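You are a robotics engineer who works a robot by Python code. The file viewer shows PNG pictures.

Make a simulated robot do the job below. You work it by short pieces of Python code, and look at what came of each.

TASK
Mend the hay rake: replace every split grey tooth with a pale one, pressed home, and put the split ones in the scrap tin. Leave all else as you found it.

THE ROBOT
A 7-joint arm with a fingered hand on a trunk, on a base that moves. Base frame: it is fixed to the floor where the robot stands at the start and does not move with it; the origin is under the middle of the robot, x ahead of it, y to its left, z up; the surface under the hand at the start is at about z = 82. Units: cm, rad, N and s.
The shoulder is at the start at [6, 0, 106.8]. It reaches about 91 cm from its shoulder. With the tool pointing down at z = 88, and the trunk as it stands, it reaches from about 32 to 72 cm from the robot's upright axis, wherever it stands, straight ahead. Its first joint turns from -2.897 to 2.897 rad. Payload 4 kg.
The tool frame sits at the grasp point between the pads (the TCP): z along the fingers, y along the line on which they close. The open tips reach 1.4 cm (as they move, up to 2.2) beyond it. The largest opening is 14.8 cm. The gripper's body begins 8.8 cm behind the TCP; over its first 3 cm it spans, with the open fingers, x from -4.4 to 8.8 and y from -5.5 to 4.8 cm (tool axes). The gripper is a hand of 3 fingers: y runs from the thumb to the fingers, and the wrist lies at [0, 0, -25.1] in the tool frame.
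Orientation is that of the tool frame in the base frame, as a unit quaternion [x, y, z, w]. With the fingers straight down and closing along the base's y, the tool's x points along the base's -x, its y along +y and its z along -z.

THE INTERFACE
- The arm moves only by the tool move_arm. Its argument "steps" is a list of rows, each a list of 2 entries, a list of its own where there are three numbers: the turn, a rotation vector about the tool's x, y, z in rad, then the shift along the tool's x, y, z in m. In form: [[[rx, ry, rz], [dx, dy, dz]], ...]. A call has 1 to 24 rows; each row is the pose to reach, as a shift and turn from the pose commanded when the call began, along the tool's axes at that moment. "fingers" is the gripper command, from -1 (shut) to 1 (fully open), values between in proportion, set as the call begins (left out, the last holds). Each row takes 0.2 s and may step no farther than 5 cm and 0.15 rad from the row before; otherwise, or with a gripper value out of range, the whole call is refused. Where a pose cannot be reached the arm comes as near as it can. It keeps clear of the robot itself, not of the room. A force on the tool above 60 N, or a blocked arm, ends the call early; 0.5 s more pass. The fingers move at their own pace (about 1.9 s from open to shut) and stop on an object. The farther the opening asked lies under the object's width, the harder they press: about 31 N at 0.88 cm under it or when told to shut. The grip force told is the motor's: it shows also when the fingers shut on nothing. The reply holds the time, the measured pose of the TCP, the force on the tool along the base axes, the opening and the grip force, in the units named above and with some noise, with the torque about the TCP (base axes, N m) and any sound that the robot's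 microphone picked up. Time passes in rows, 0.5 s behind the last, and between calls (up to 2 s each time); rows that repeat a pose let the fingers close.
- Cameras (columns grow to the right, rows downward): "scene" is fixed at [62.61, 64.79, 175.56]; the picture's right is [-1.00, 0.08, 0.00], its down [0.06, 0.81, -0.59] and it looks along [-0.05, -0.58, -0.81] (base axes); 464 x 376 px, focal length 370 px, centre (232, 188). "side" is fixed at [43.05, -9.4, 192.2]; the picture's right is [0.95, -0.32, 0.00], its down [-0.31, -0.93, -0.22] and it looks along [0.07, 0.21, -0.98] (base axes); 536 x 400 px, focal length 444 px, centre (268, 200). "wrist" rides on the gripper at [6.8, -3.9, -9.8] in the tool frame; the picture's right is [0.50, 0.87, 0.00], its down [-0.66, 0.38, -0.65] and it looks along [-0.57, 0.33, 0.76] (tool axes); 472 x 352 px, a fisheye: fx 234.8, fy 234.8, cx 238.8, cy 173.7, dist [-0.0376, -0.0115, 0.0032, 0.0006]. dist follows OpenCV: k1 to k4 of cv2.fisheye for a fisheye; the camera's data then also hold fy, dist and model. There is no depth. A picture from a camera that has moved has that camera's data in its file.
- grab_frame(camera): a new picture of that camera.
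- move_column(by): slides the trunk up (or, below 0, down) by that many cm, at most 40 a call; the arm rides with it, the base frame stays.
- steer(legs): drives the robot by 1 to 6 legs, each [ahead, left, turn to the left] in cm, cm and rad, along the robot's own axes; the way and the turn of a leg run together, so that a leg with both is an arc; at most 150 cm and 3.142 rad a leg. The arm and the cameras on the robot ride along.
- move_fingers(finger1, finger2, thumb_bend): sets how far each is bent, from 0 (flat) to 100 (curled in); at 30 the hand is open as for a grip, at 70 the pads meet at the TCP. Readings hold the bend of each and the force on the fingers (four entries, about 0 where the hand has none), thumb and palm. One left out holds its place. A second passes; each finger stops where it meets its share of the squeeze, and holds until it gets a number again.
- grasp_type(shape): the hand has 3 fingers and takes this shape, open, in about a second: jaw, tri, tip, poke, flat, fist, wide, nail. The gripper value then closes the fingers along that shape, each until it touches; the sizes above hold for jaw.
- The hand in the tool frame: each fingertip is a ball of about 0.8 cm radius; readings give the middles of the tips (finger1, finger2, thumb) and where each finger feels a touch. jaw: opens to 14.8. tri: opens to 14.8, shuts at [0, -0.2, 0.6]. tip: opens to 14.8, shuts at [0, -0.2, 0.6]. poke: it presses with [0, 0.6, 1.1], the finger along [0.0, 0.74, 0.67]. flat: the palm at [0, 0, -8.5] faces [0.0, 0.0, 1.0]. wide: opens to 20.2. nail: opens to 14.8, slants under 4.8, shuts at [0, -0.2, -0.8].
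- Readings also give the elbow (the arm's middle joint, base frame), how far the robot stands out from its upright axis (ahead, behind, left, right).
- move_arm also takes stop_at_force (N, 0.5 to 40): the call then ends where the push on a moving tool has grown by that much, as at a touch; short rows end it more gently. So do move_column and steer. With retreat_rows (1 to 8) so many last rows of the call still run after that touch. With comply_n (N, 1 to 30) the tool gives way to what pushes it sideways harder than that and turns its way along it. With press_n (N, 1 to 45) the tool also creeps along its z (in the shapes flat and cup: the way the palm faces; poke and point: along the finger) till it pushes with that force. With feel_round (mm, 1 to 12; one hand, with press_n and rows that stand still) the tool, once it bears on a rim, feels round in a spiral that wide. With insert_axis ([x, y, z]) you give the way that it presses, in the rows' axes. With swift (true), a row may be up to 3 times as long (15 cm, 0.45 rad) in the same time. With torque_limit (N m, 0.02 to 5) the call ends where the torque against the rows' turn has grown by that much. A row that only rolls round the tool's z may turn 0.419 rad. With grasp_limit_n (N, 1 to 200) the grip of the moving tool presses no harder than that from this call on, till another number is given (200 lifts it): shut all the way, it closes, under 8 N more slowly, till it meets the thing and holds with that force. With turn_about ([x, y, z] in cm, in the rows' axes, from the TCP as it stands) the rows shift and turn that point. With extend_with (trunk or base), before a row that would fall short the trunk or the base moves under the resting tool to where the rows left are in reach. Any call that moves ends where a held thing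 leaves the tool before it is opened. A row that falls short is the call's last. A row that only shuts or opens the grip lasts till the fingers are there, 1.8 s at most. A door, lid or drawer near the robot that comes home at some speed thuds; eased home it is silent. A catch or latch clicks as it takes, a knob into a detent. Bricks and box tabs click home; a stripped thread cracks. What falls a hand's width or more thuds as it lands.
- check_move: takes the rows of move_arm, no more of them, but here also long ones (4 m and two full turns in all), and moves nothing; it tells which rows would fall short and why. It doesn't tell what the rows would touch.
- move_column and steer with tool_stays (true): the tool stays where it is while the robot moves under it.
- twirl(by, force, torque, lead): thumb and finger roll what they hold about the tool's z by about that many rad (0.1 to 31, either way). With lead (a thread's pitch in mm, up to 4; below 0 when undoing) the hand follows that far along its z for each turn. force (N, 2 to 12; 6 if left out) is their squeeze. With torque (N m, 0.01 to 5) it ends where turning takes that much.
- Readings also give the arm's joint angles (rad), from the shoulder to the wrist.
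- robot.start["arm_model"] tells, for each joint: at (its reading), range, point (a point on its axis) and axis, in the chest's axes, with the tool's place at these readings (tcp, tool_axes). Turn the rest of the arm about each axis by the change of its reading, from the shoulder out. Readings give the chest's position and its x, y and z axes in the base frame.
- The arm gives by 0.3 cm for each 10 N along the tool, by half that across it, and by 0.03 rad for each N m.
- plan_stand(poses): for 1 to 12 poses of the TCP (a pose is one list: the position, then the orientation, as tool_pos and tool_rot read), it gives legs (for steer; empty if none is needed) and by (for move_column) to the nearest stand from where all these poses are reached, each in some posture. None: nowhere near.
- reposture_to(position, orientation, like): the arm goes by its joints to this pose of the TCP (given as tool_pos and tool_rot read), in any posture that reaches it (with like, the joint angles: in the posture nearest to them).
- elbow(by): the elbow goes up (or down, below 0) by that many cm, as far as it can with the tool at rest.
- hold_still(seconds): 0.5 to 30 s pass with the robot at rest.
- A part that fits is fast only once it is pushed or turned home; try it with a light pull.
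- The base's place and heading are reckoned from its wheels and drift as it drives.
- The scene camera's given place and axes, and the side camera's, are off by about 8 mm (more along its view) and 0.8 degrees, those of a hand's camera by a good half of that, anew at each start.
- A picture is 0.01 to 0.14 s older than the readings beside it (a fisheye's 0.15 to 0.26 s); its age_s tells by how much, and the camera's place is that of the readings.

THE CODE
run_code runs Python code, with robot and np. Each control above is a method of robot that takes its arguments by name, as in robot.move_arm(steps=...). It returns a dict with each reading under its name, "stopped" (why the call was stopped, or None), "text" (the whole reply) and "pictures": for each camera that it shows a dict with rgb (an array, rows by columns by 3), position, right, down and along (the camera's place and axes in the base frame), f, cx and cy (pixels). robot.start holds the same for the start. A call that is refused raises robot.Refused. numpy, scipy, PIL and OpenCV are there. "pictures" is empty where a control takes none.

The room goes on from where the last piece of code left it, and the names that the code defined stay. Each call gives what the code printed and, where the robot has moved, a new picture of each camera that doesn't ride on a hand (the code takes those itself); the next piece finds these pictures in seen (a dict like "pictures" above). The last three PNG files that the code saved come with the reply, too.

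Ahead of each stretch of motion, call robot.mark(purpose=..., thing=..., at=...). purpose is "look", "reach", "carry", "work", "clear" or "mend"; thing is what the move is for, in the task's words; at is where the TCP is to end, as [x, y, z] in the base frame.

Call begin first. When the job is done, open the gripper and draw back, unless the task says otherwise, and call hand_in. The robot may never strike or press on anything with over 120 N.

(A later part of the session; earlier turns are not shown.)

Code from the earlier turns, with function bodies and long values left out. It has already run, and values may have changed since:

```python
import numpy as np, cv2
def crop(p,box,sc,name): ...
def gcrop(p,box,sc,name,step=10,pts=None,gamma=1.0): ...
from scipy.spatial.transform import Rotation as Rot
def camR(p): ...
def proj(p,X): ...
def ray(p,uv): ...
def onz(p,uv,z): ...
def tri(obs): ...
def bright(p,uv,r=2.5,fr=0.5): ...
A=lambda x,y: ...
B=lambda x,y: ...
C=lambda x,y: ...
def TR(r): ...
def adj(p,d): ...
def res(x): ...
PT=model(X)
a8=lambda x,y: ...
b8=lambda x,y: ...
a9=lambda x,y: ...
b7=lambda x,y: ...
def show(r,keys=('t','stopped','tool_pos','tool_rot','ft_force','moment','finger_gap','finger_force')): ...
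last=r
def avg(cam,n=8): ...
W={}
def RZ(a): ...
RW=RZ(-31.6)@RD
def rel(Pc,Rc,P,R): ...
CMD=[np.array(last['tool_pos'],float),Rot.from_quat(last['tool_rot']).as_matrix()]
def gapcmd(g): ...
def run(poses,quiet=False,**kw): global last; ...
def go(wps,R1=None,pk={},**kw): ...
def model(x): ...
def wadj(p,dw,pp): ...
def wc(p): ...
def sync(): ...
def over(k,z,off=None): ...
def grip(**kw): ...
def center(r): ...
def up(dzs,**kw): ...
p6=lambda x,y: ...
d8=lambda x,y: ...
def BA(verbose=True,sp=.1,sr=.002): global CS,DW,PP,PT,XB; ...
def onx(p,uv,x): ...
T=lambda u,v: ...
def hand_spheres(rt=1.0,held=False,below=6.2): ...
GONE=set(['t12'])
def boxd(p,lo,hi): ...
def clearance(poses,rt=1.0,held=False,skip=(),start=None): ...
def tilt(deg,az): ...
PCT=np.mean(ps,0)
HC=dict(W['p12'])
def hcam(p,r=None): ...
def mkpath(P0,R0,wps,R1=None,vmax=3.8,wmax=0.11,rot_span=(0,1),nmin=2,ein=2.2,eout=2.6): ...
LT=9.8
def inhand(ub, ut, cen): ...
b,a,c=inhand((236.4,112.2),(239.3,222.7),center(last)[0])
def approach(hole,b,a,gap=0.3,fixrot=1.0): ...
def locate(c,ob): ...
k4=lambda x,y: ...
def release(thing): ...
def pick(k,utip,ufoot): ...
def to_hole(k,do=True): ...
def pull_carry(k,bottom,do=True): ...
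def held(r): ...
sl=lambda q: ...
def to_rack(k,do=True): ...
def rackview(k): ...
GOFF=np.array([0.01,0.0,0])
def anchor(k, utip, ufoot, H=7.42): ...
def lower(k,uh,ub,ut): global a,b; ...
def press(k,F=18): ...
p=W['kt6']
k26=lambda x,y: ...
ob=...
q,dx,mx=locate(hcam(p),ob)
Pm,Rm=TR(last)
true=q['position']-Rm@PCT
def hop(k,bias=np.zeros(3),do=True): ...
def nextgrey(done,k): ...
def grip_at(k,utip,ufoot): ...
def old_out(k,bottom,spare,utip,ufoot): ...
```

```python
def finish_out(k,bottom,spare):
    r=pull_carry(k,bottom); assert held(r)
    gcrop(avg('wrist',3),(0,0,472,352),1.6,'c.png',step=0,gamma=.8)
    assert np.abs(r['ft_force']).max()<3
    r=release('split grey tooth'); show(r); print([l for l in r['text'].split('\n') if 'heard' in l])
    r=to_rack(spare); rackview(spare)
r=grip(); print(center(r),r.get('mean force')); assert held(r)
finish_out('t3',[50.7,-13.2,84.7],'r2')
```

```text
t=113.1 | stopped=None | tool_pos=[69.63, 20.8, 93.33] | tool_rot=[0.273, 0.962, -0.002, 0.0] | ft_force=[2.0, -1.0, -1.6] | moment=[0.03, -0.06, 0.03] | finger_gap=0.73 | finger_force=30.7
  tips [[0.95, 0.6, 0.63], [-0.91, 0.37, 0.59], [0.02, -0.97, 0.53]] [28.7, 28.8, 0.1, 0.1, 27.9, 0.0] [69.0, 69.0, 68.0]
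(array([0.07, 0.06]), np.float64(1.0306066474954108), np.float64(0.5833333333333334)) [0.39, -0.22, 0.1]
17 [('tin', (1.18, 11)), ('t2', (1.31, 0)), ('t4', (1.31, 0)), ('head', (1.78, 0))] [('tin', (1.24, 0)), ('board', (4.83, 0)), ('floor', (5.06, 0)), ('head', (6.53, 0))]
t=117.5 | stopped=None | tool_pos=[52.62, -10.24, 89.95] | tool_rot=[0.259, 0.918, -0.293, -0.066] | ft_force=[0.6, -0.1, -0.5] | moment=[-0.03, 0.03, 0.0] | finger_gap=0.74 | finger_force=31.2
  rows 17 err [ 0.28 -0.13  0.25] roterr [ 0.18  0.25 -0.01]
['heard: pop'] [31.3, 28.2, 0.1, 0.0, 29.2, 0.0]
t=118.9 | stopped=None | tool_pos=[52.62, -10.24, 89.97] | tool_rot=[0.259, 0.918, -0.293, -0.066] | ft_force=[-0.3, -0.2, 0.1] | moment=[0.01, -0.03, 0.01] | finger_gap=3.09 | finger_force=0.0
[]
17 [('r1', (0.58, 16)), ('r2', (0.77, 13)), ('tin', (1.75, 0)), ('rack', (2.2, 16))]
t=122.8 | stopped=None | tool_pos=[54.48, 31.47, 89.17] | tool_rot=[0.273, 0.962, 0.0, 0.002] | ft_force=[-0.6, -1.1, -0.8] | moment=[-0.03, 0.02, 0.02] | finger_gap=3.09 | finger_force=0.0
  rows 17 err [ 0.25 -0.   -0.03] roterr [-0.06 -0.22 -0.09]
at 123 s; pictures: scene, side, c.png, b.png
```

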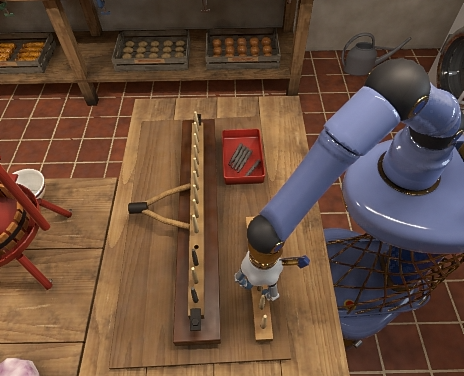

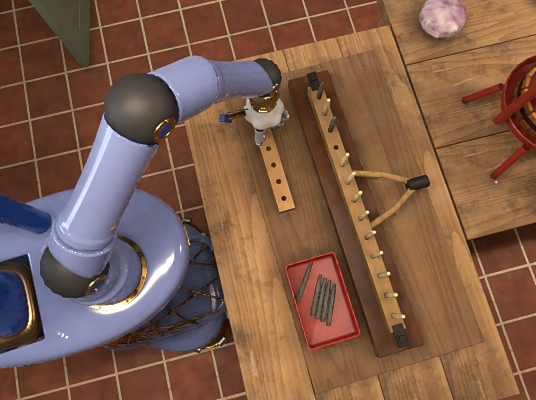

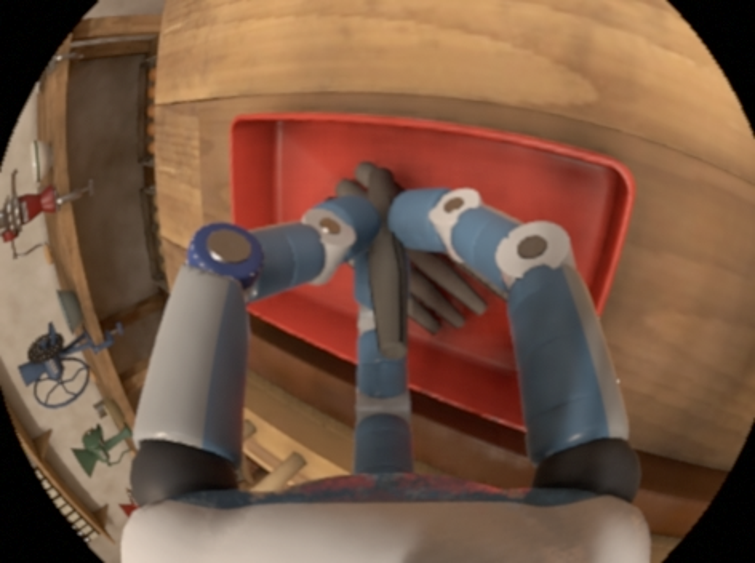

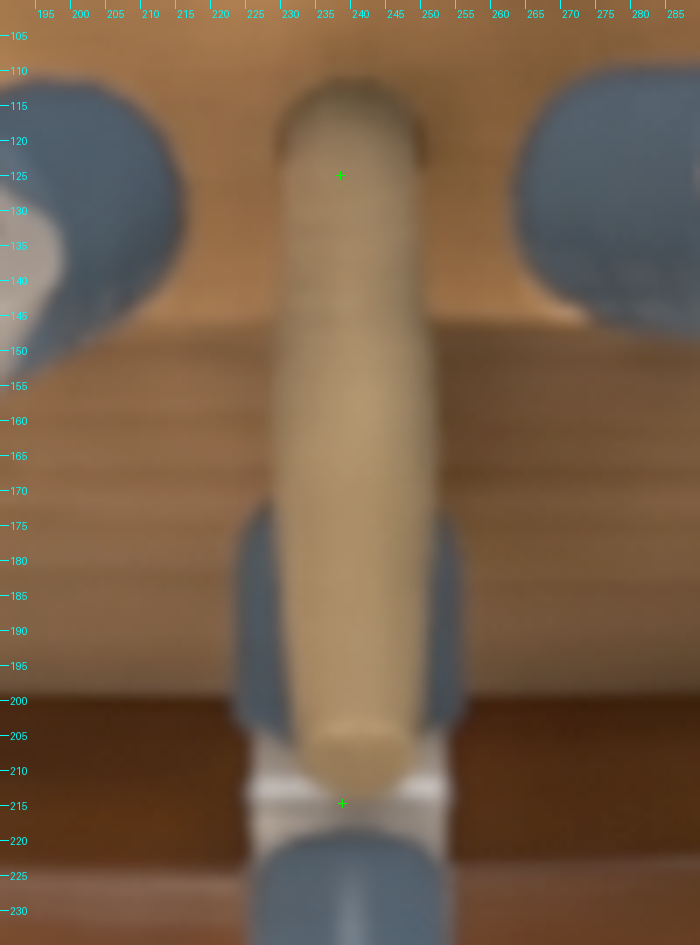

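```python
def take(k,utip,ufoot,tol=.14):
    x,true=anchor(k,utip,ufoot,H=7.42 if k[0]=='r' else 7.72)
    CMD[0]=true.copy(); e=over(k,CMD[0][2]); print('shift',e-CMD[0])
    if np.linalg.norm(e-CMD[0])>tol: run([(e,CMD[1])])
    r=grip(); print(center(r),r.get('mean force')); assert held(r); return r
take('r2',(241,209.3),(240,120.8)); GONE.add('r2')
to_hole('t3')
```

```text
tooth in tool [ 0.31 -0.08 -3.57] true-CMD [ 0.29 -0.09 -0.05] read-CMD [ 0.25 -0.   -0.03]
shift [-0.29  0.09  0.  ]
t=123.4 | stopped=None | tool_pos=[54.29, 31.46, 89.1] | tool_rot=[0.273, 0.962, 0.0, 0.002] | ft_force=[-0.2, 0.3, 0.9] | moment=[0.0, -0.02, -0.05] | finger_gap=3.09 | finger_force=0.0
  rows 1 err [ 0.06 -0.01 -0.05] roterr [-0.06 -0.22 -0.09]
t=125.1 | stopped=None | tool_pos=[54.3, 31.48, 89.11] | tool_rot=[0.273, 0.962, 0.0, 0.002] | ft_force=[0.8, -0.2, 0.3] | moment=[-0.04, -0.02, 0.01] | finger_gap=1.05 | finger_force=31.1
  tips [[0.94, 0.61, 0.46], [-0.71, 0.41, 0.49], [-0.04, -1.12, 0.38]] [28.4, 28.5, 0.1, 0.0, 29.7, 0.1] [69.0, 70.0, 67.0]
(array([ 0.19, -0.11]), np.float64(1.0381279985595344), np.float64(0.44333333333333336)) [0.11, -0.27, 0.18]
10 [('r1', (1.32, 0)), ('t2', (1.56, 6)), ('t4', (1.56, 6)), ('rack', (1.75, 0))]
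t=127.6 | stopped=None | tool_pos=[69.29, 20.85, 98.24] | tool_rot=[0.273, 0.962, -0.001, 0.001] | ft_force=[-0.2, 0.2, 0.4] | moment=[0.0, -0.01, 0.0] | finger_gap=1.05 | finger_force=30.9
  rows 10 err [-0.04 -0.04  0.04] roterr [-0.14 -0.08 -0.09]
(array([ 0.19, -0.11]), np.float64(1.0381279985595344), np.float64(0.44333333333333336))
at 128 s; pictures: scene, side, a.png, b.png, c.png
```

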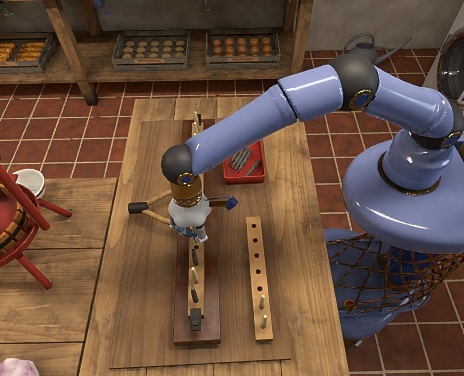

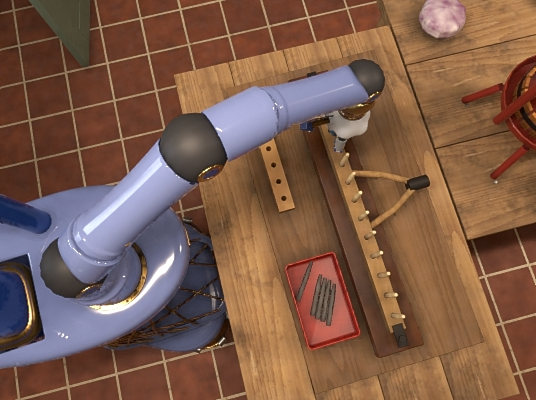

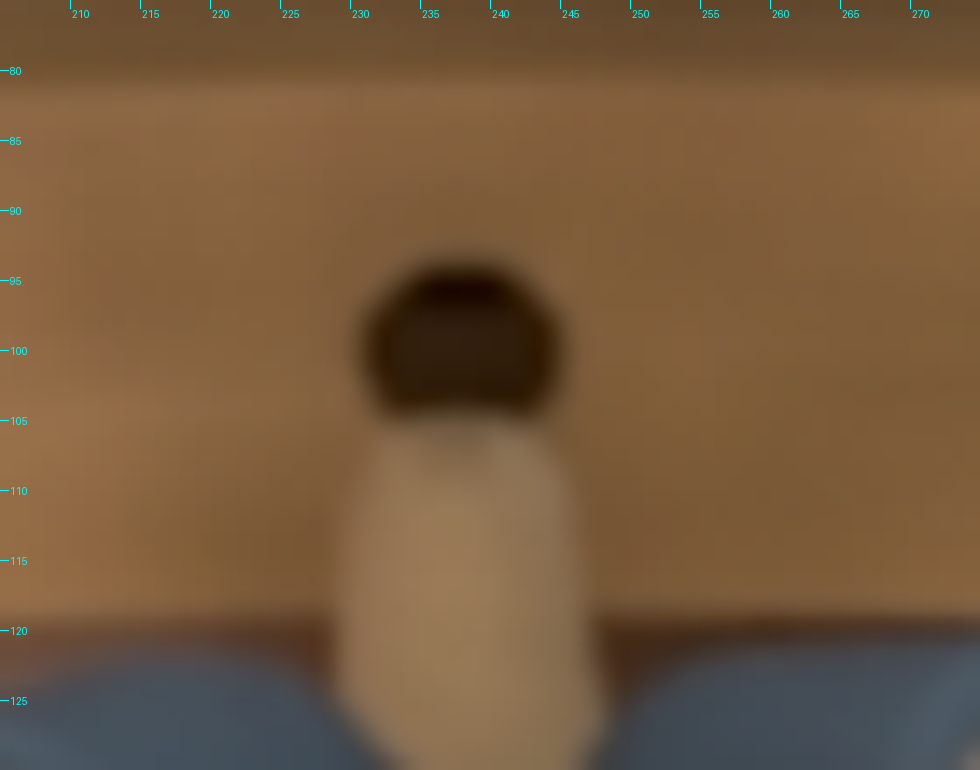

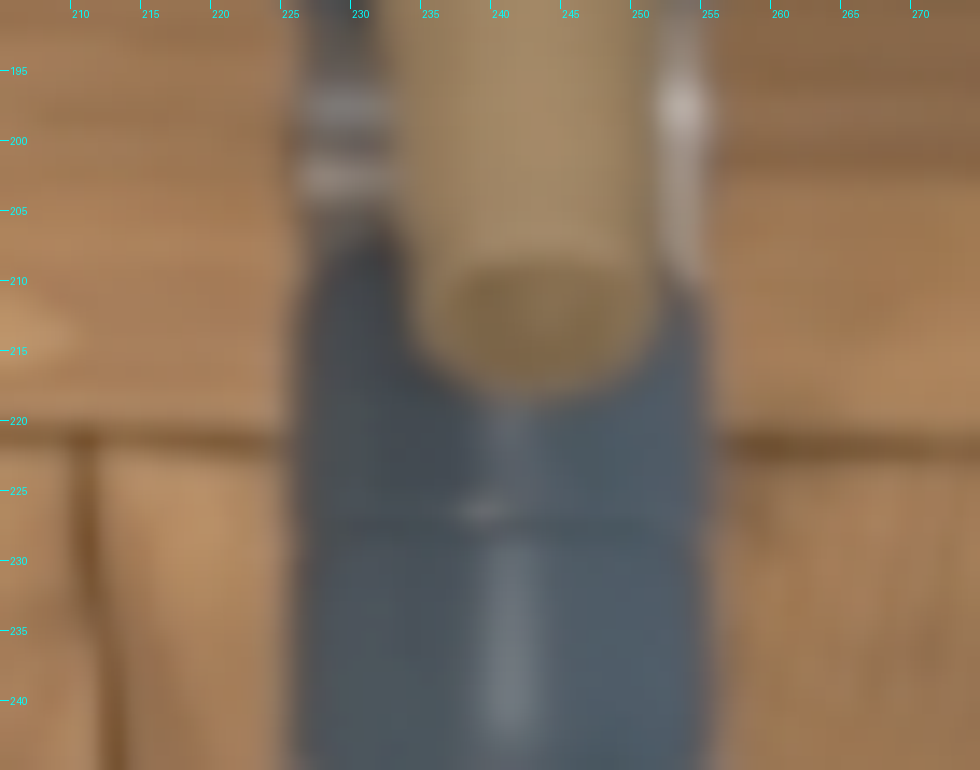

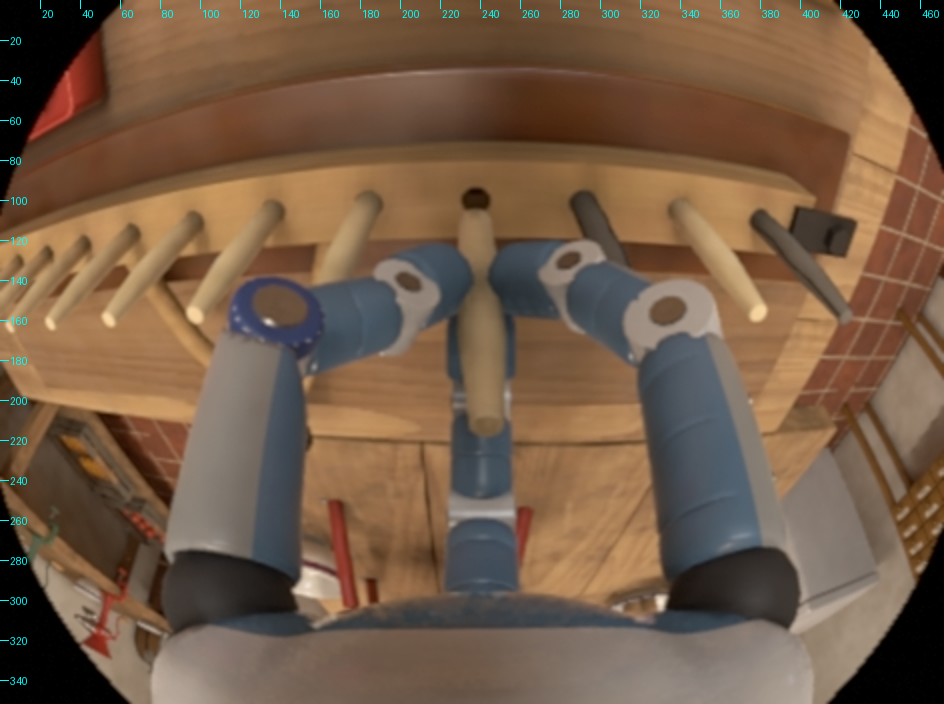

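```python
lower('t3',(237.9,100.0),(237.9,111.0),(243.2,213.4))
```

```text
b [-0.02 -0.06  5.93] a [-0.04 -0.    1.  ] hole [69.6  20.76 89.49] bottom [69.28 20.78 92.31] model [69.33 20.89 89.49]
move [ 0.55 -0.17 -2.43]
t=128.8 | stopped=None | tool_pos=[70.0, 20.85, 95.89] | tool_rot=[0.272, 0.962, 0.009, -0.02] | ft_force=[0.2, -0.5, 0.0] | moment=[-0.04, 0.01, -0.03] | finger_gap=1.05 | finger_force=31.6
  rows 4 err [0.12 0.14 0.12] roterr [ 0.09 -0.31  0.02]
[[237.81 111.  ]
 [237.7  108.9 ]]
at 129 s; pictures: scene, side, a.png, b.png
```

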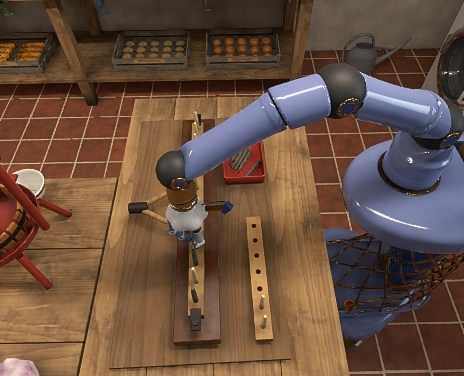

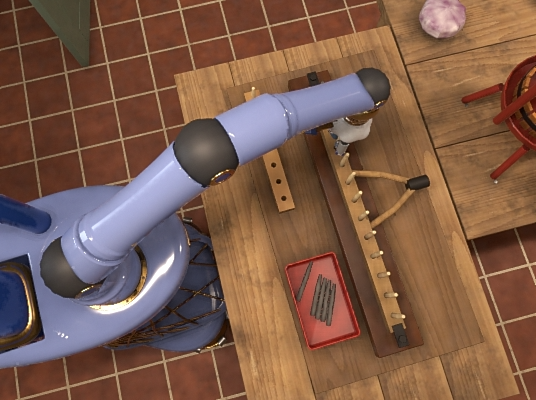

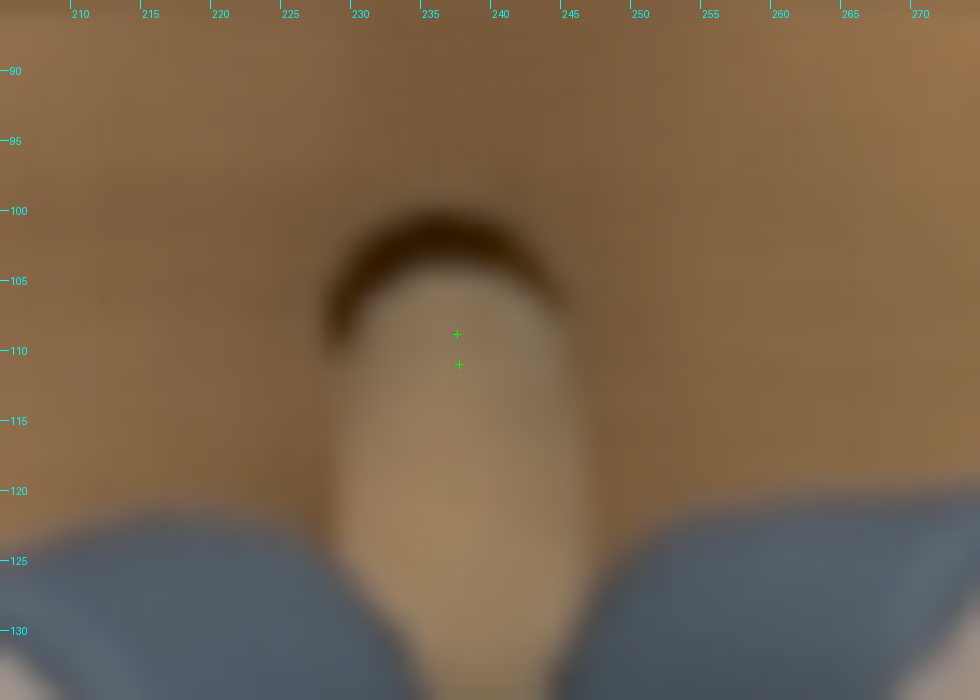

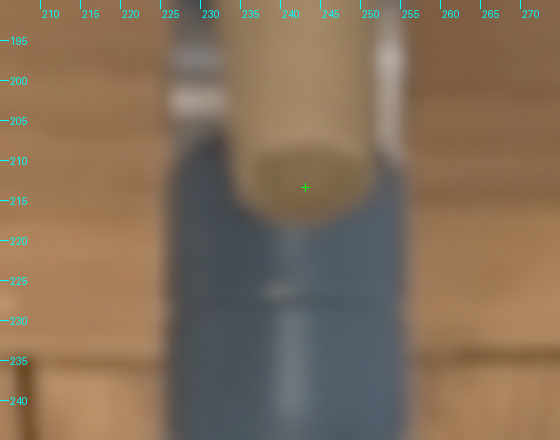

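```python
def press(k,F=18,uh=None):
    robot.mark(purpose='work',thing='pale tooth, pressed home',at=over(k,93.3).tolist())
    ax=CMD[1].T@np.array([0,0,-1.]); e=CMD[0].copy()
    if uh is not None:
        h=onz(HC,uh,(b+a*.4)[2]); d=CMD[1]@(h-(b+a*.4)); d[2]=0; print('shift',d); e=e+d
    try:
        r=run([(e,CMD[1])]*2,press_n=F,feel_round=3,insert_axis=[float(v) for v in ax])
    except robot.Refused as ex:
        print('refused',ex); run([(e,CMD[1])])
        r=run([(CMD[0],CMD[1])]*2,press_n=F,feel_round=3,insert_axis=[float(v) for v in ax])
    print([l for l in r['text'].split('\n') if 'heard' in l or 'first touch' in l or 'mean' in l], 'tip z',(TR(r)[0]+TR(r)[1]@(b-a*LT))[2],r['finger forces'],center(r))
    W['k'+k]=p=avg('wrist',12)
    gcrop(p,(0,70,472,245),2.6,'b.png',gamma=.8,step=20,pts=proj(HC,np.array([b-a*LT])))
    return r
r=press('t3',uh=(236.5,107.7))
```

```text
shift [-0.1  -0.09  0.  ]
t=132.0 | stopped=stopped in row 2: it sank and bears again, or is held from two sides; the commanded pose is now the measured one | tool_pos=[69.84, 20.89, 93.37] | tool_rot=[0.273, 0.962, 0.01, -0.021] | ft_force=[-2.4, 0.0, 5.2] | moment=[-0.05, 0.05, -0.04] | finger_gap=1.08 | finger_force=31.1
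  rows 2 err [ 0.06  0.26 -2.4 ] roterr [ 0.23 -0.23 -0.09]
['mean force: [-0.11, 0.34, 3.33]', 'the tool went since the first touch: [0.04, 0.08, 0.0]', 'heard: snap'] tip z 97.24200833736064 [29.4, 27.9, 0.0, 0.0, 32.8, 0.1] (array([ 0.13, -0.07]), np.float64(1.060011618415626), np.float64(0.4033333333333333))
at 132 s; pictures: scene, side, b.png
```

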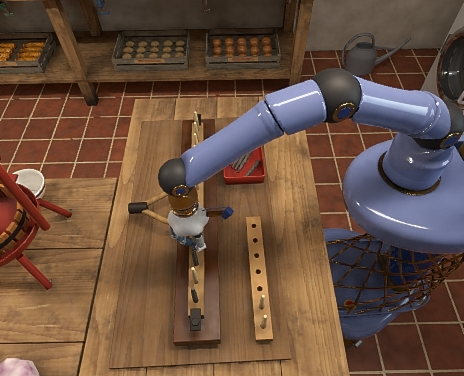

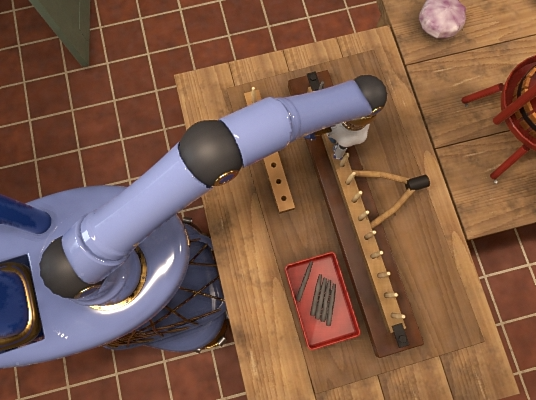

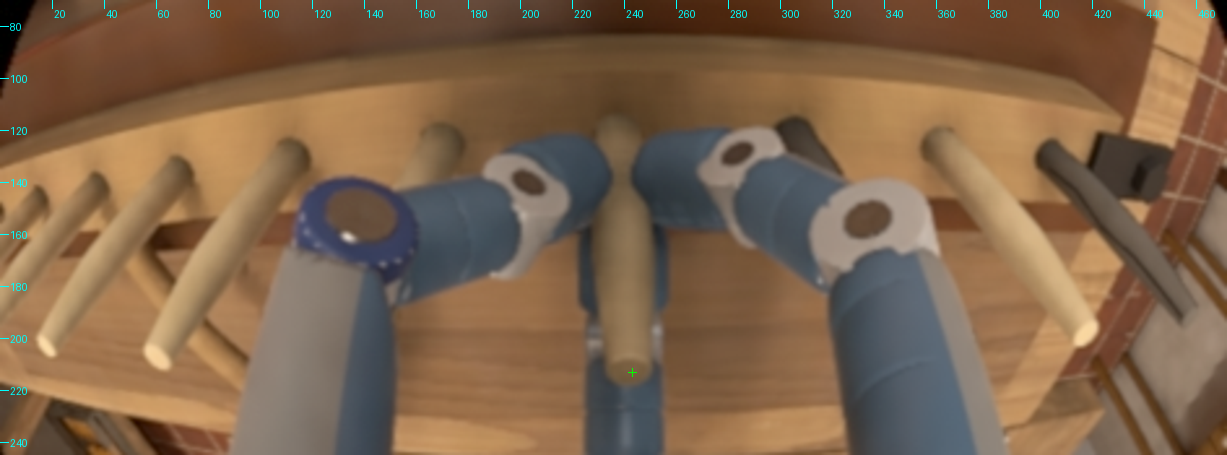

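```python
p=W['kt3']
ob={'t5':bright(p,k26(157,355),r=6),'t1':bright(p,k26(1086,333),r=6),'f5':k26(292,157),'f6':k26(176,173),'f1':k26(940,145),'f0':k26(1050,155),'f4':k26(444,143),'f2':k26(795,136)}
q,dx,mx=locate(hcam(p),ob); print(dx,mx)
print('t6',onx(q,bright(p,k26(47,346),r=5),PT['t6'][0]),'t3',onx(q,(242,212.7),PT['t3'][0]))
Pm,Rm=TR(last); true=q['position']-Rm@PCT; print(true,CMD[0])
CMD[0]=true.copy()
nextgrey('t3','t2')
```

```text
[-0.19 -0.1   0.04 -0.   -0.    0.  ] 1.6420505129542562
t6 [68.96  7.22 97.22] t3 [69.33 20.81 97.28]
[69.65 20.79 93.41] [69.84 20.89 93.37]
9 [('t4', (0.29, 0)), ('t2', (0.35, 0)), ('t3', (0.56, 1)), ('t1', (0.63, 8))]
Traceback (most recent call last):
  File "code48", line 8, in <module>
    nextgrey('t3','t2')
    ~~~~~~~~^^^^^^^^^^^
  File "code42", line 15, in nextgrey
    GONE.discard(done); hop(k,do=False)
                        ~~~^^^^^^^^^^^^
  File "code42", line 10, in hop
    cl=clearance(path,rt=2.35); print(len(path),cl); assert cl[0][1][0]>.3
                                                            ^^^^^^^^^^^^^^
AssertionError
at 132 s; pictures: none, as the robot has not moved
```

```python
def hop(k,done,do=True):
    c0=CMD[0].copy(); R0_=CMD[1].copy(); e=over(k,93.5); c1=over(done,c0[2]); d=e-c1; d[2]=0; u=d/np.linalg.norm(d)
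    top=100.1; rv=Rot.from_matrix(R0_.T@RW).as_rotvec()
    pre=[(np.r_[(c0+(c1-c0)*q)[:2],z],R0_@Rot.from_rotvec(rv*q).as_matrix()) for z,q in ((c0[2]+1.0,.7),(c0[2]+3.3,1),(99.0,1))]
    mid=mkpath(pre[-1][0],RW,[np.r_[(c1+u*1.2)[:2],top],np.r_[(e-u*1.2)[:2],top],np.r_[e[:2],99.0]],RW,vmax=3.0,ein=1.6,eout=1.6)
    post=[(np.r_[e[:2],z],RW) for z in (97.0,95.2,94.0,e[2])]
    path=pre+mid+post
    cl=clearance(path,rt=2.35); print(len(path),cl); assert cl[0][1][0]>.25
    if do:
        robot.mark(purpose='reach',thing='split grey tooth',at=e.tolist())
        return run(path)
def nextgrey(done,k):
    GONE.discard(done); hop(k,done,do=False)
    r=release('pale tooth'); show(r)
    r=hop(k,done)
    W['d'+k]=p=avg('wrist',8)
    gcrop(p,(190,100,290,235),7,'a.png',gamma=.6,step=5,pts=proj(HC,np.array([GOFF+[0,0,4.05],GOFF+[0,0,-3.65]])))
nextgrey('t3','t2')
```

```text
9 [('t4', (0.37, 0)), ('t2', (0.41, 0)), ('t3', (0.62, 0)), ('t1', (0.63, 8))]
t=133.8 | stopped=None | tool_pos=[69.86, 20.9, 93.35] | tool_rot=[0.273, 0.962, 0.01, -0.021] | ft_force=[-0.2, 0.0, 0.8] | moment=[0.02, 0.01, -0.03] | finger_gap=3.13 | finger_force=0.1
9 [('t4', (0.37, 0)), ('t2', (0.41, 0)), ('t3', (0.62, 0)), ('t1', (0.63, 8))]
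t=135.8 | stopped=None | tool_pos=[69.64, 25.44, 93.42] | tool_rot=[0.273, 0.962, -0.003, 0.0] | ft_force=[-0.5, 0.0, -0.1] | moment=[0.02, 0.0, 0.03] | finger_gap=3.1 | finger_force=0.0
  rows 9 err [ 0.18 -0.05 -0.08] roterr [-0.33  0.09 -0.09]
at 136 s; pictures: scene, side, a.png
```

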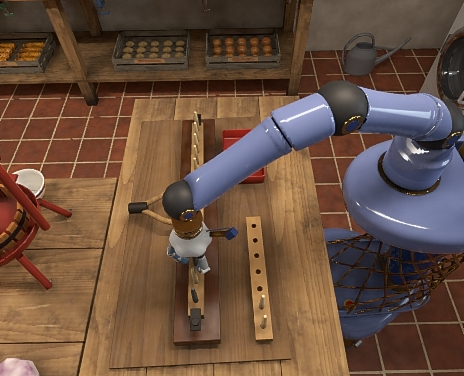

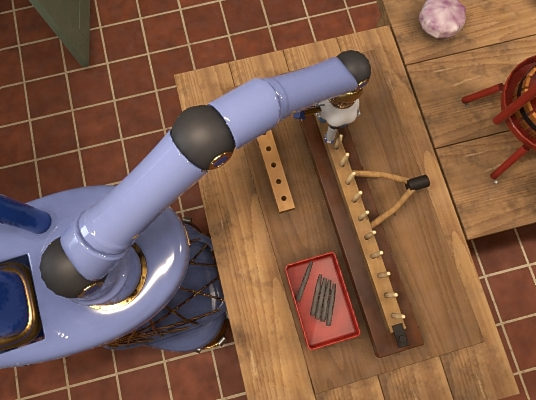

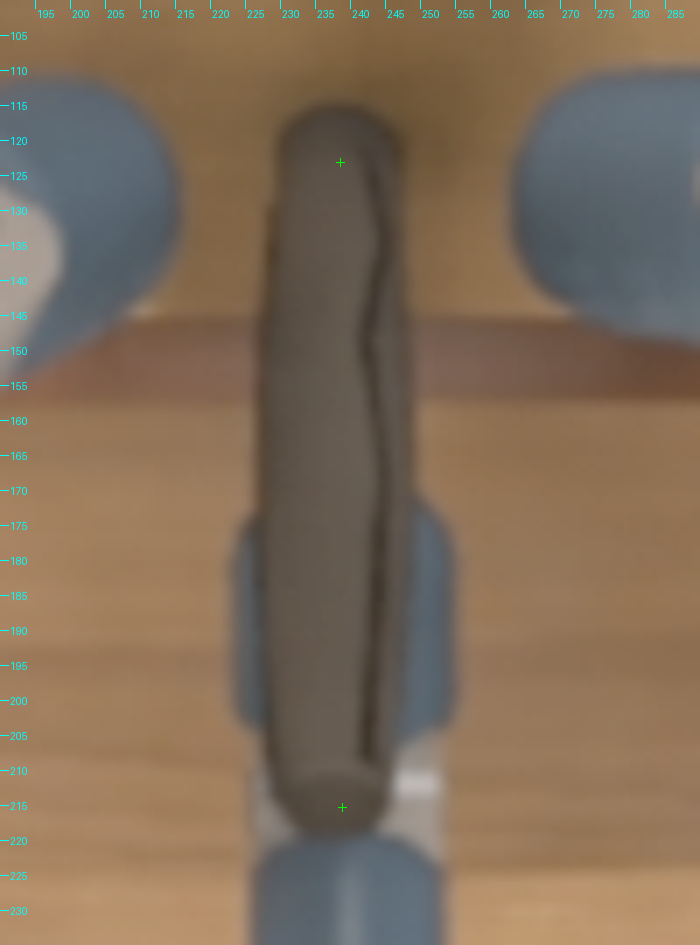

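```python
pull_carry('t2',[51.0,-13.8,84.6],do=False)
take('t2',(237.5,215.2),(238.5,122.6))
finish_out('t2',[51.0,-13.8,84.6],'r1')
```

```text
18 [('t1', (1.37, 0)), ('t3', (1.37, 0)), ('tin', (1.48, 12)), ('floor', (1.85, 12))] [('tin', (1.35, 0)), ('board', (4.55, 0)), ('floor', (4.96, 0)), ('head', (6.22, 0))]
tooth in tool [ 0.04 -0.07 -3.69] true-CMD [0.06 0.04 0.01] read-CMD [ 0.18 -0.05 -0.08]
shift [-0.06 -0.04  0.  ]
t=137.8 | stopped=None | tool_pos=[69.67, 25.4, 93.41] | tool_rot=[0.273, 0.962, -0.002, 0.001] | ft_force=[2.8, -0.3, 0.9] | moment=[-0.02, -0.09, 0.02] | finger_gap=0.67 | finger_force=21.7
  tips [[0.91, 0.5, 0.57], [-0.85, 0.67, 0.62], [0.0, -1.05, 0.51]] [17.6, 22.1, 0.1, 0.1, 21.2, 0.1] [69.0, 68.0, 68.0]
(array([-0.03,  0.01]), np.float64(1.0575925348144573), np.float64(0.5666666666666667)) [0.46, -0.27, 0.15]
19 [('t1', (1.32, 0)), ('t3', (1.38, 0)), ('tin', (1.48, 13)), ('floor', (1.85, 13))] [('tin', (1.35, 0)), ('board', (4.55, 0)), ('floor', (4.96, 0)), ('head', (6.22, 0))]
t=142.6 | stopped=None | tool_pos=[52.75, -10.84, 89.63] | tool_rot=[0.26, 0.917, -0.297, -0.064] | ft_force=[-0.4, 0.2, -1.0] | moment=[0.01, -0.04, -0.03] | finger_gap=0.61 | finger_force=21.8
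  rows 19 err [ 0.11 -0.13  0.03] roterr [-0.34  0.13 -0.05]
['heard: pop'] [19.1, 21.9, 0.0, 0.0, 24.9, 0.0]
t=144.0 | stopped=None | tool_pos=[52.76, -10.83, 89.61] | tool_rot=[0.26, 0.917, -0.297, -0.064] | ft_force=[0.3, 0.1, -0.7] | moment=[0.0, 0.0, -0.04] | finger_gap=3.18 | finger_force=0.1
[]
18 [('r0', (0.58, 17)), ('r1', (0.77, 14)), ('tin', (1.83, 0)), ('rack', (2.2, 17))]
t=148.1 | stopped=None | tool_pos=[54.48, 35.91, 89.05] | tool_rot=[0.272, 0.962, -0.002, 0.0] | ft_force=[0.1, 0.2, -0.4] | moment=[0.02, -0.01, 0.02] | finger_gap=3.17 | finger_force=0.1
  rows 18 err [ 0.14 -0.06 -0.15] roterr [-0.22  0.06  0.02]
at 148 s; pictures: scene, side, c.png, b.png
```

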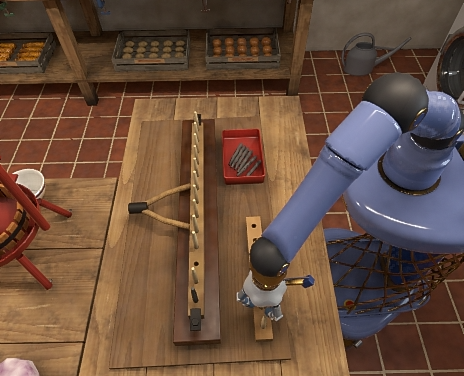

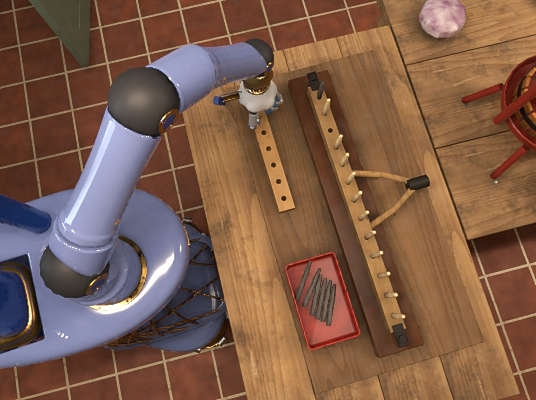

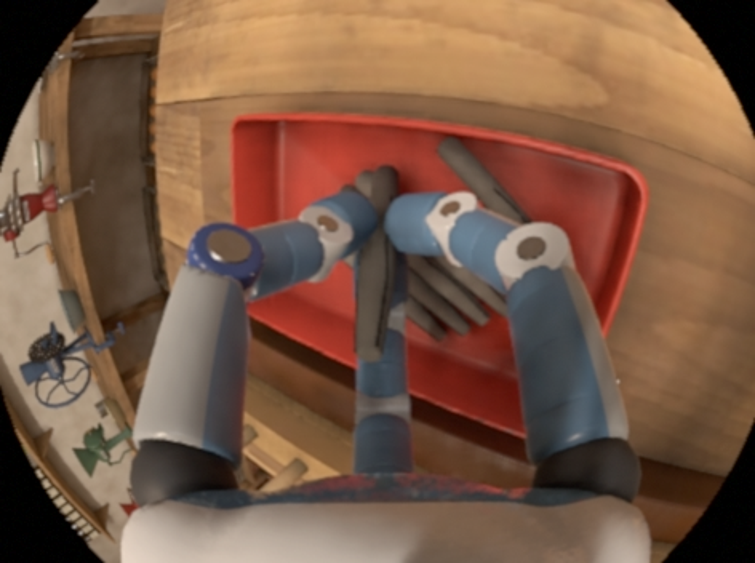

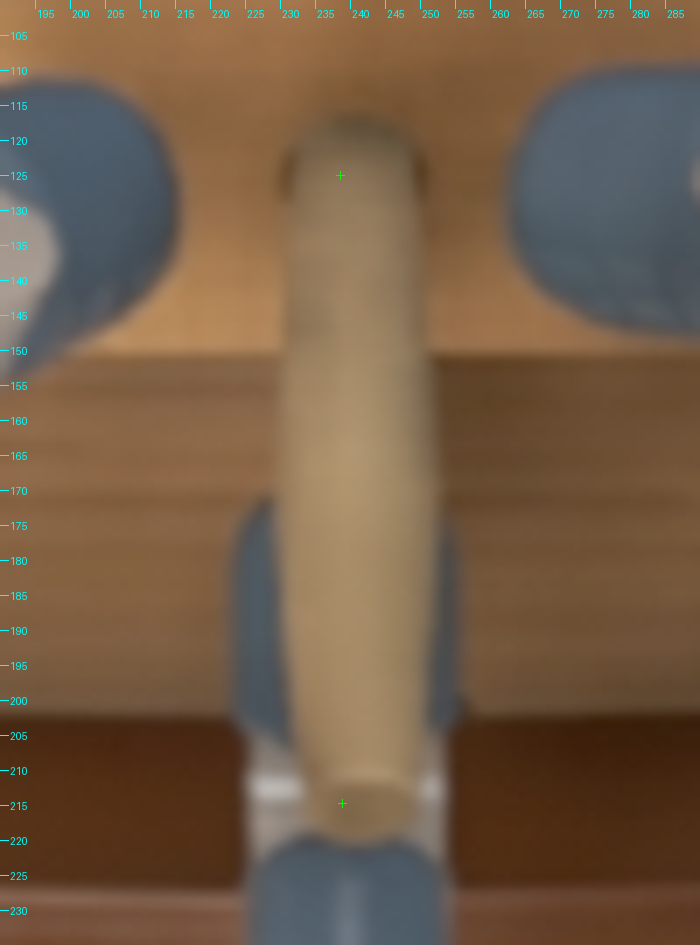

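```python
take('r1',(241.3,216),(240.3,125.5)); GONE.add('r1')
to_hole('t2')
```

```text
tooth in tool [ 0.07  0.08 -3.69] true-CMD [ 0.   -0.1  -0.17] read-CMD [ 0.14 -0.06 -0.15]
shift [-0.   0.1  0. ]
t=149.6 | stopped=None | tool_pos=[54.5, 35.91, 89.03] | tool_rot=[0.272, 0.962, -0.002, 0.0] | ft_force=[-0.6, 0.3, 0.5] | moment=[0.02, 0.03, -0.02] | finger_gap=1.02 | finger_force=31.0
  tips [[0.89, 0.58, 0.44], [-0.93, 0.52, 0.43], [-0.04, -1.17, 0.48]] [18.7, 18.7, 0.0, 0.0, 18.8, 0.0] [69.0, 69.0, 67.0]
(array([ 0.  , -0.07]), np.float64(1.1013765643339912), np.float64(0.45)) [-0.17, -0.03, 0.02]
10 [('r0', (1.31, 0)), ('t1', (1.56, 6)), ('t3', (1.56, 6)), ('rack', (1.63, 0))]
t=152.0 | stopped=None | tool_pos=[69.7, 25.4, 98.19] | tool_rot=[0.272, 0.962, -0.003, -0.001] | ft_force=[-0.9, -0.3, -0.5] | moment=[-0.01, 0.03, -0.03] | finger_gap=1.12 | finger_force=31.6
  rows 10 err [ 0.24 -0.09 -0.01] roterr [-0.3   0.2   0.02]
(array([-0., -0.]), np.float64(1.0659676449237492), np.float64(0.41))
at 152 s; pictures: scene, side, a.png, b.png, c.png
```

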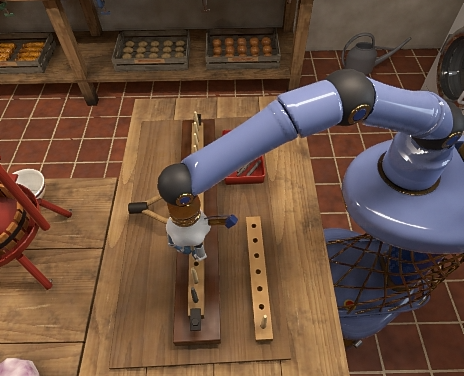

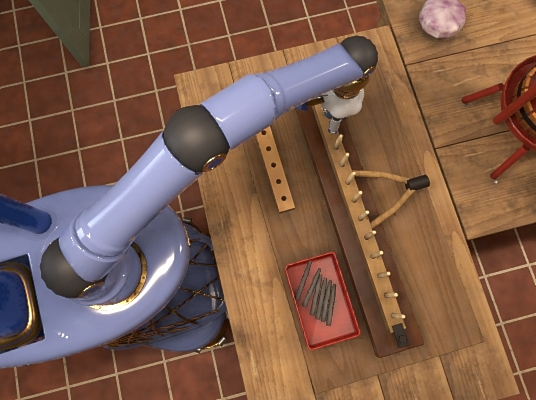

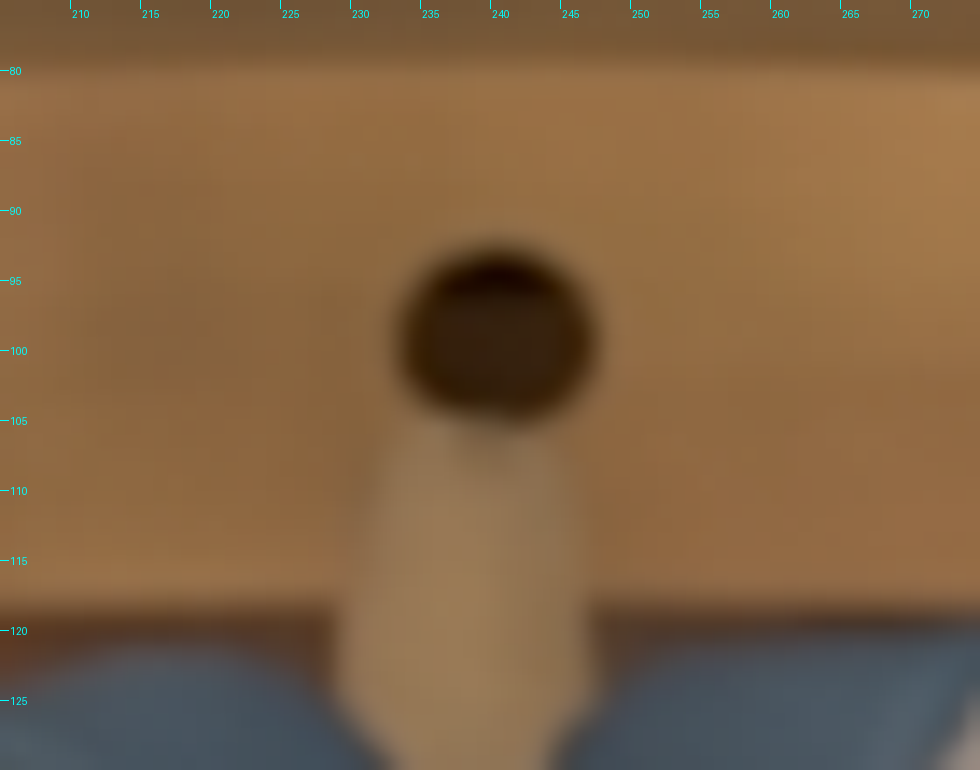

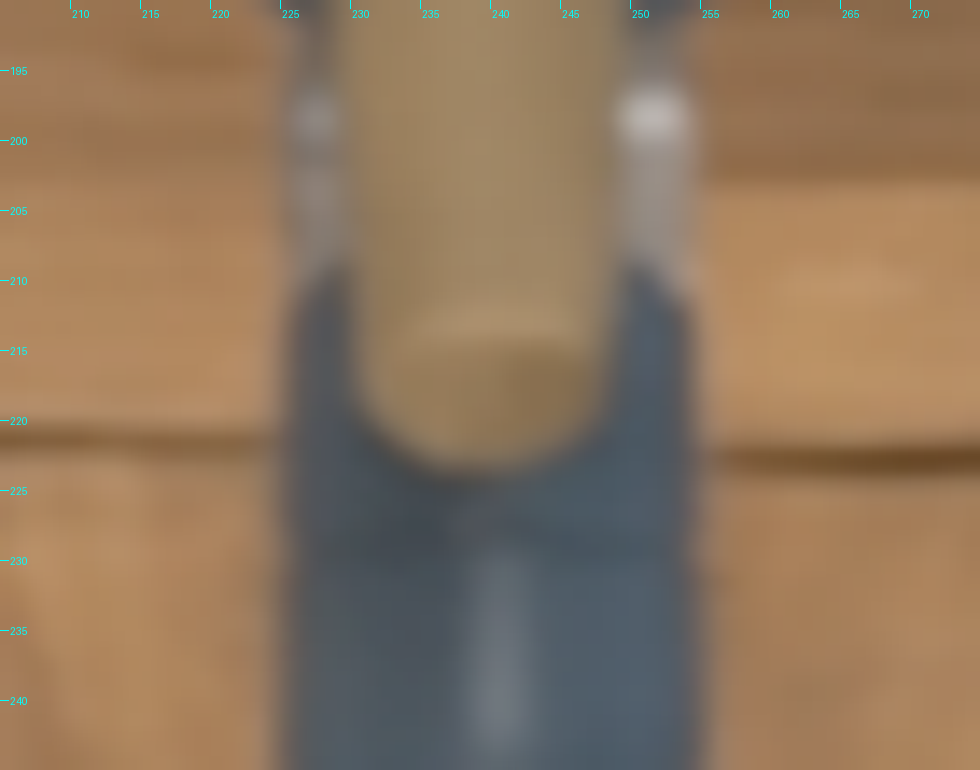

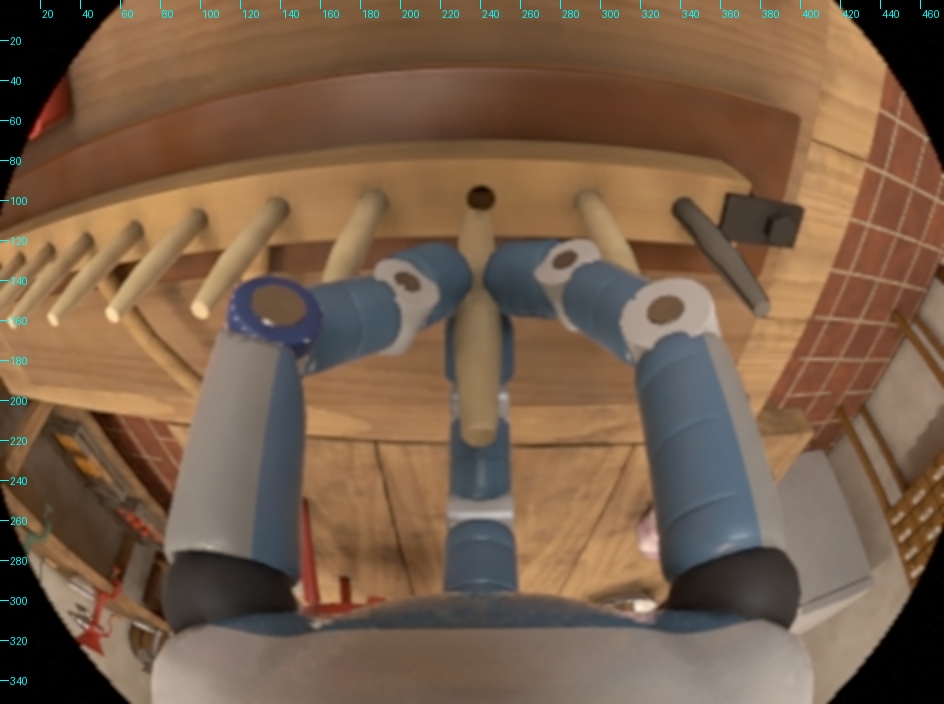

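```python
lower('t2',(240.5,99.2),(238.1,111.2),(239.5,218.5))
```

```text
b [-0.04 -0.02  5.98] a [-0.01 -0.    1.  ] hole [69.87 25.51 89.49] bottom [69.7  25.33 92.21] model [69.45 25.49 89.49]
move [ 0.18  0.11 -2.33]
t=153.1 | stopped=None | tool_pos=[69.79, 25.53, 95.88] | tool_rot=[0.272, 0.962, 0.002, -0.002] | ft_force=[0.9, 0.5, 0.0] | moment=[0.0, -0.03, 0.01] | finger_gap=1.12 | finger_force=30.9
  rows 4 err [ 0.16 -0.07  0.01] roterr [-0.39  0.13  0.02]
[[238.1  111.2 ]
 [238.07 108.94]]
at 153 s; pictures: scene, side, a.png, b.png
```

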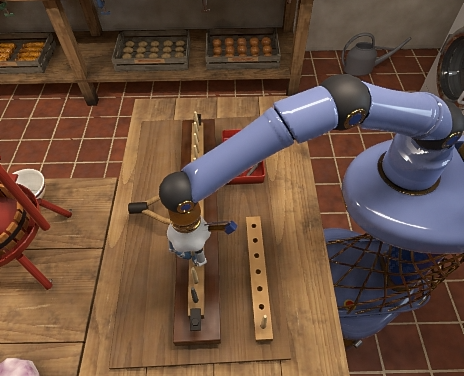

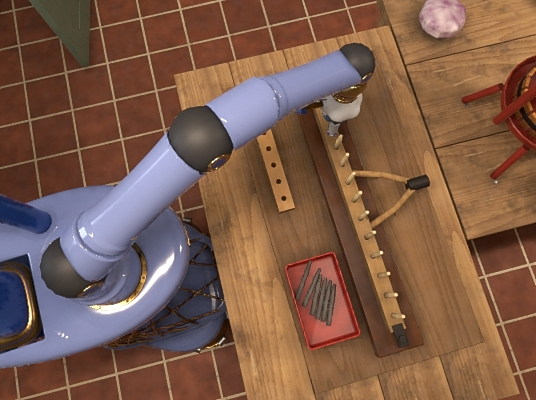

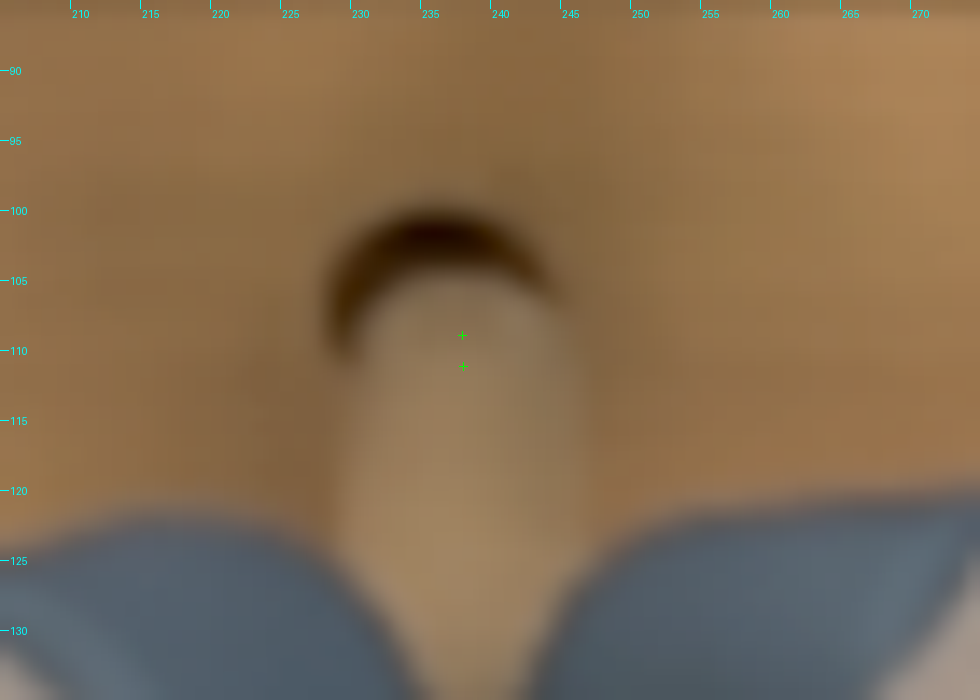

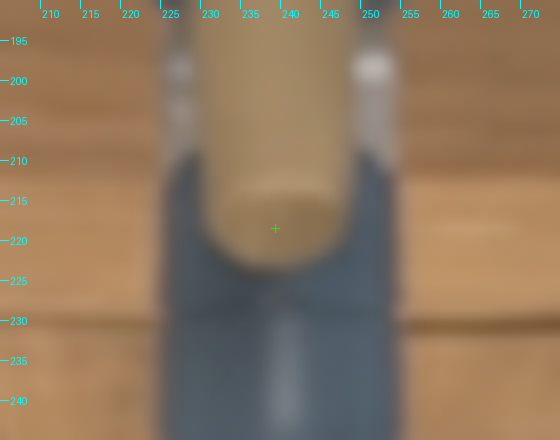

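```python
r=press('t2',uh=(236.4,107.5))
```

```text
shift [-0.13 -0.12  0.  ]
t=156.5 | stopped=stopped in row 2: it sank and bears again, or is held from two sides; the commanded pose is now the measured one | tool_pos=[69.8, 25.46, 93.26] | tool_rot=[0.271, 0.962, 0.003, 0.001] | ft_force=[-0.9, -1.0, 4.6] | moment=[0.03, 0.02, 0.05] | finger_gap=1.16 | finger_force=31.2
  rows 2 err [ 0.29 -0.01 -2.61] roterr [-0.37 -0.24  0.13]
['mean force: [0.5, -0.22, 3.52]', 'the tool went since the first touch: [0.09, -0.06, 0.0]', 'heard: snap'] tip z 97.08373441614145 [29.1, 28.1, 0.0, 0.0, 30.7, 0.0] (array([-0.03, -0.02]), np.float64(1.0510034402600645), np.float64(0.4066666666666667))
at 156 s; pictures: scene, side, b.png
```

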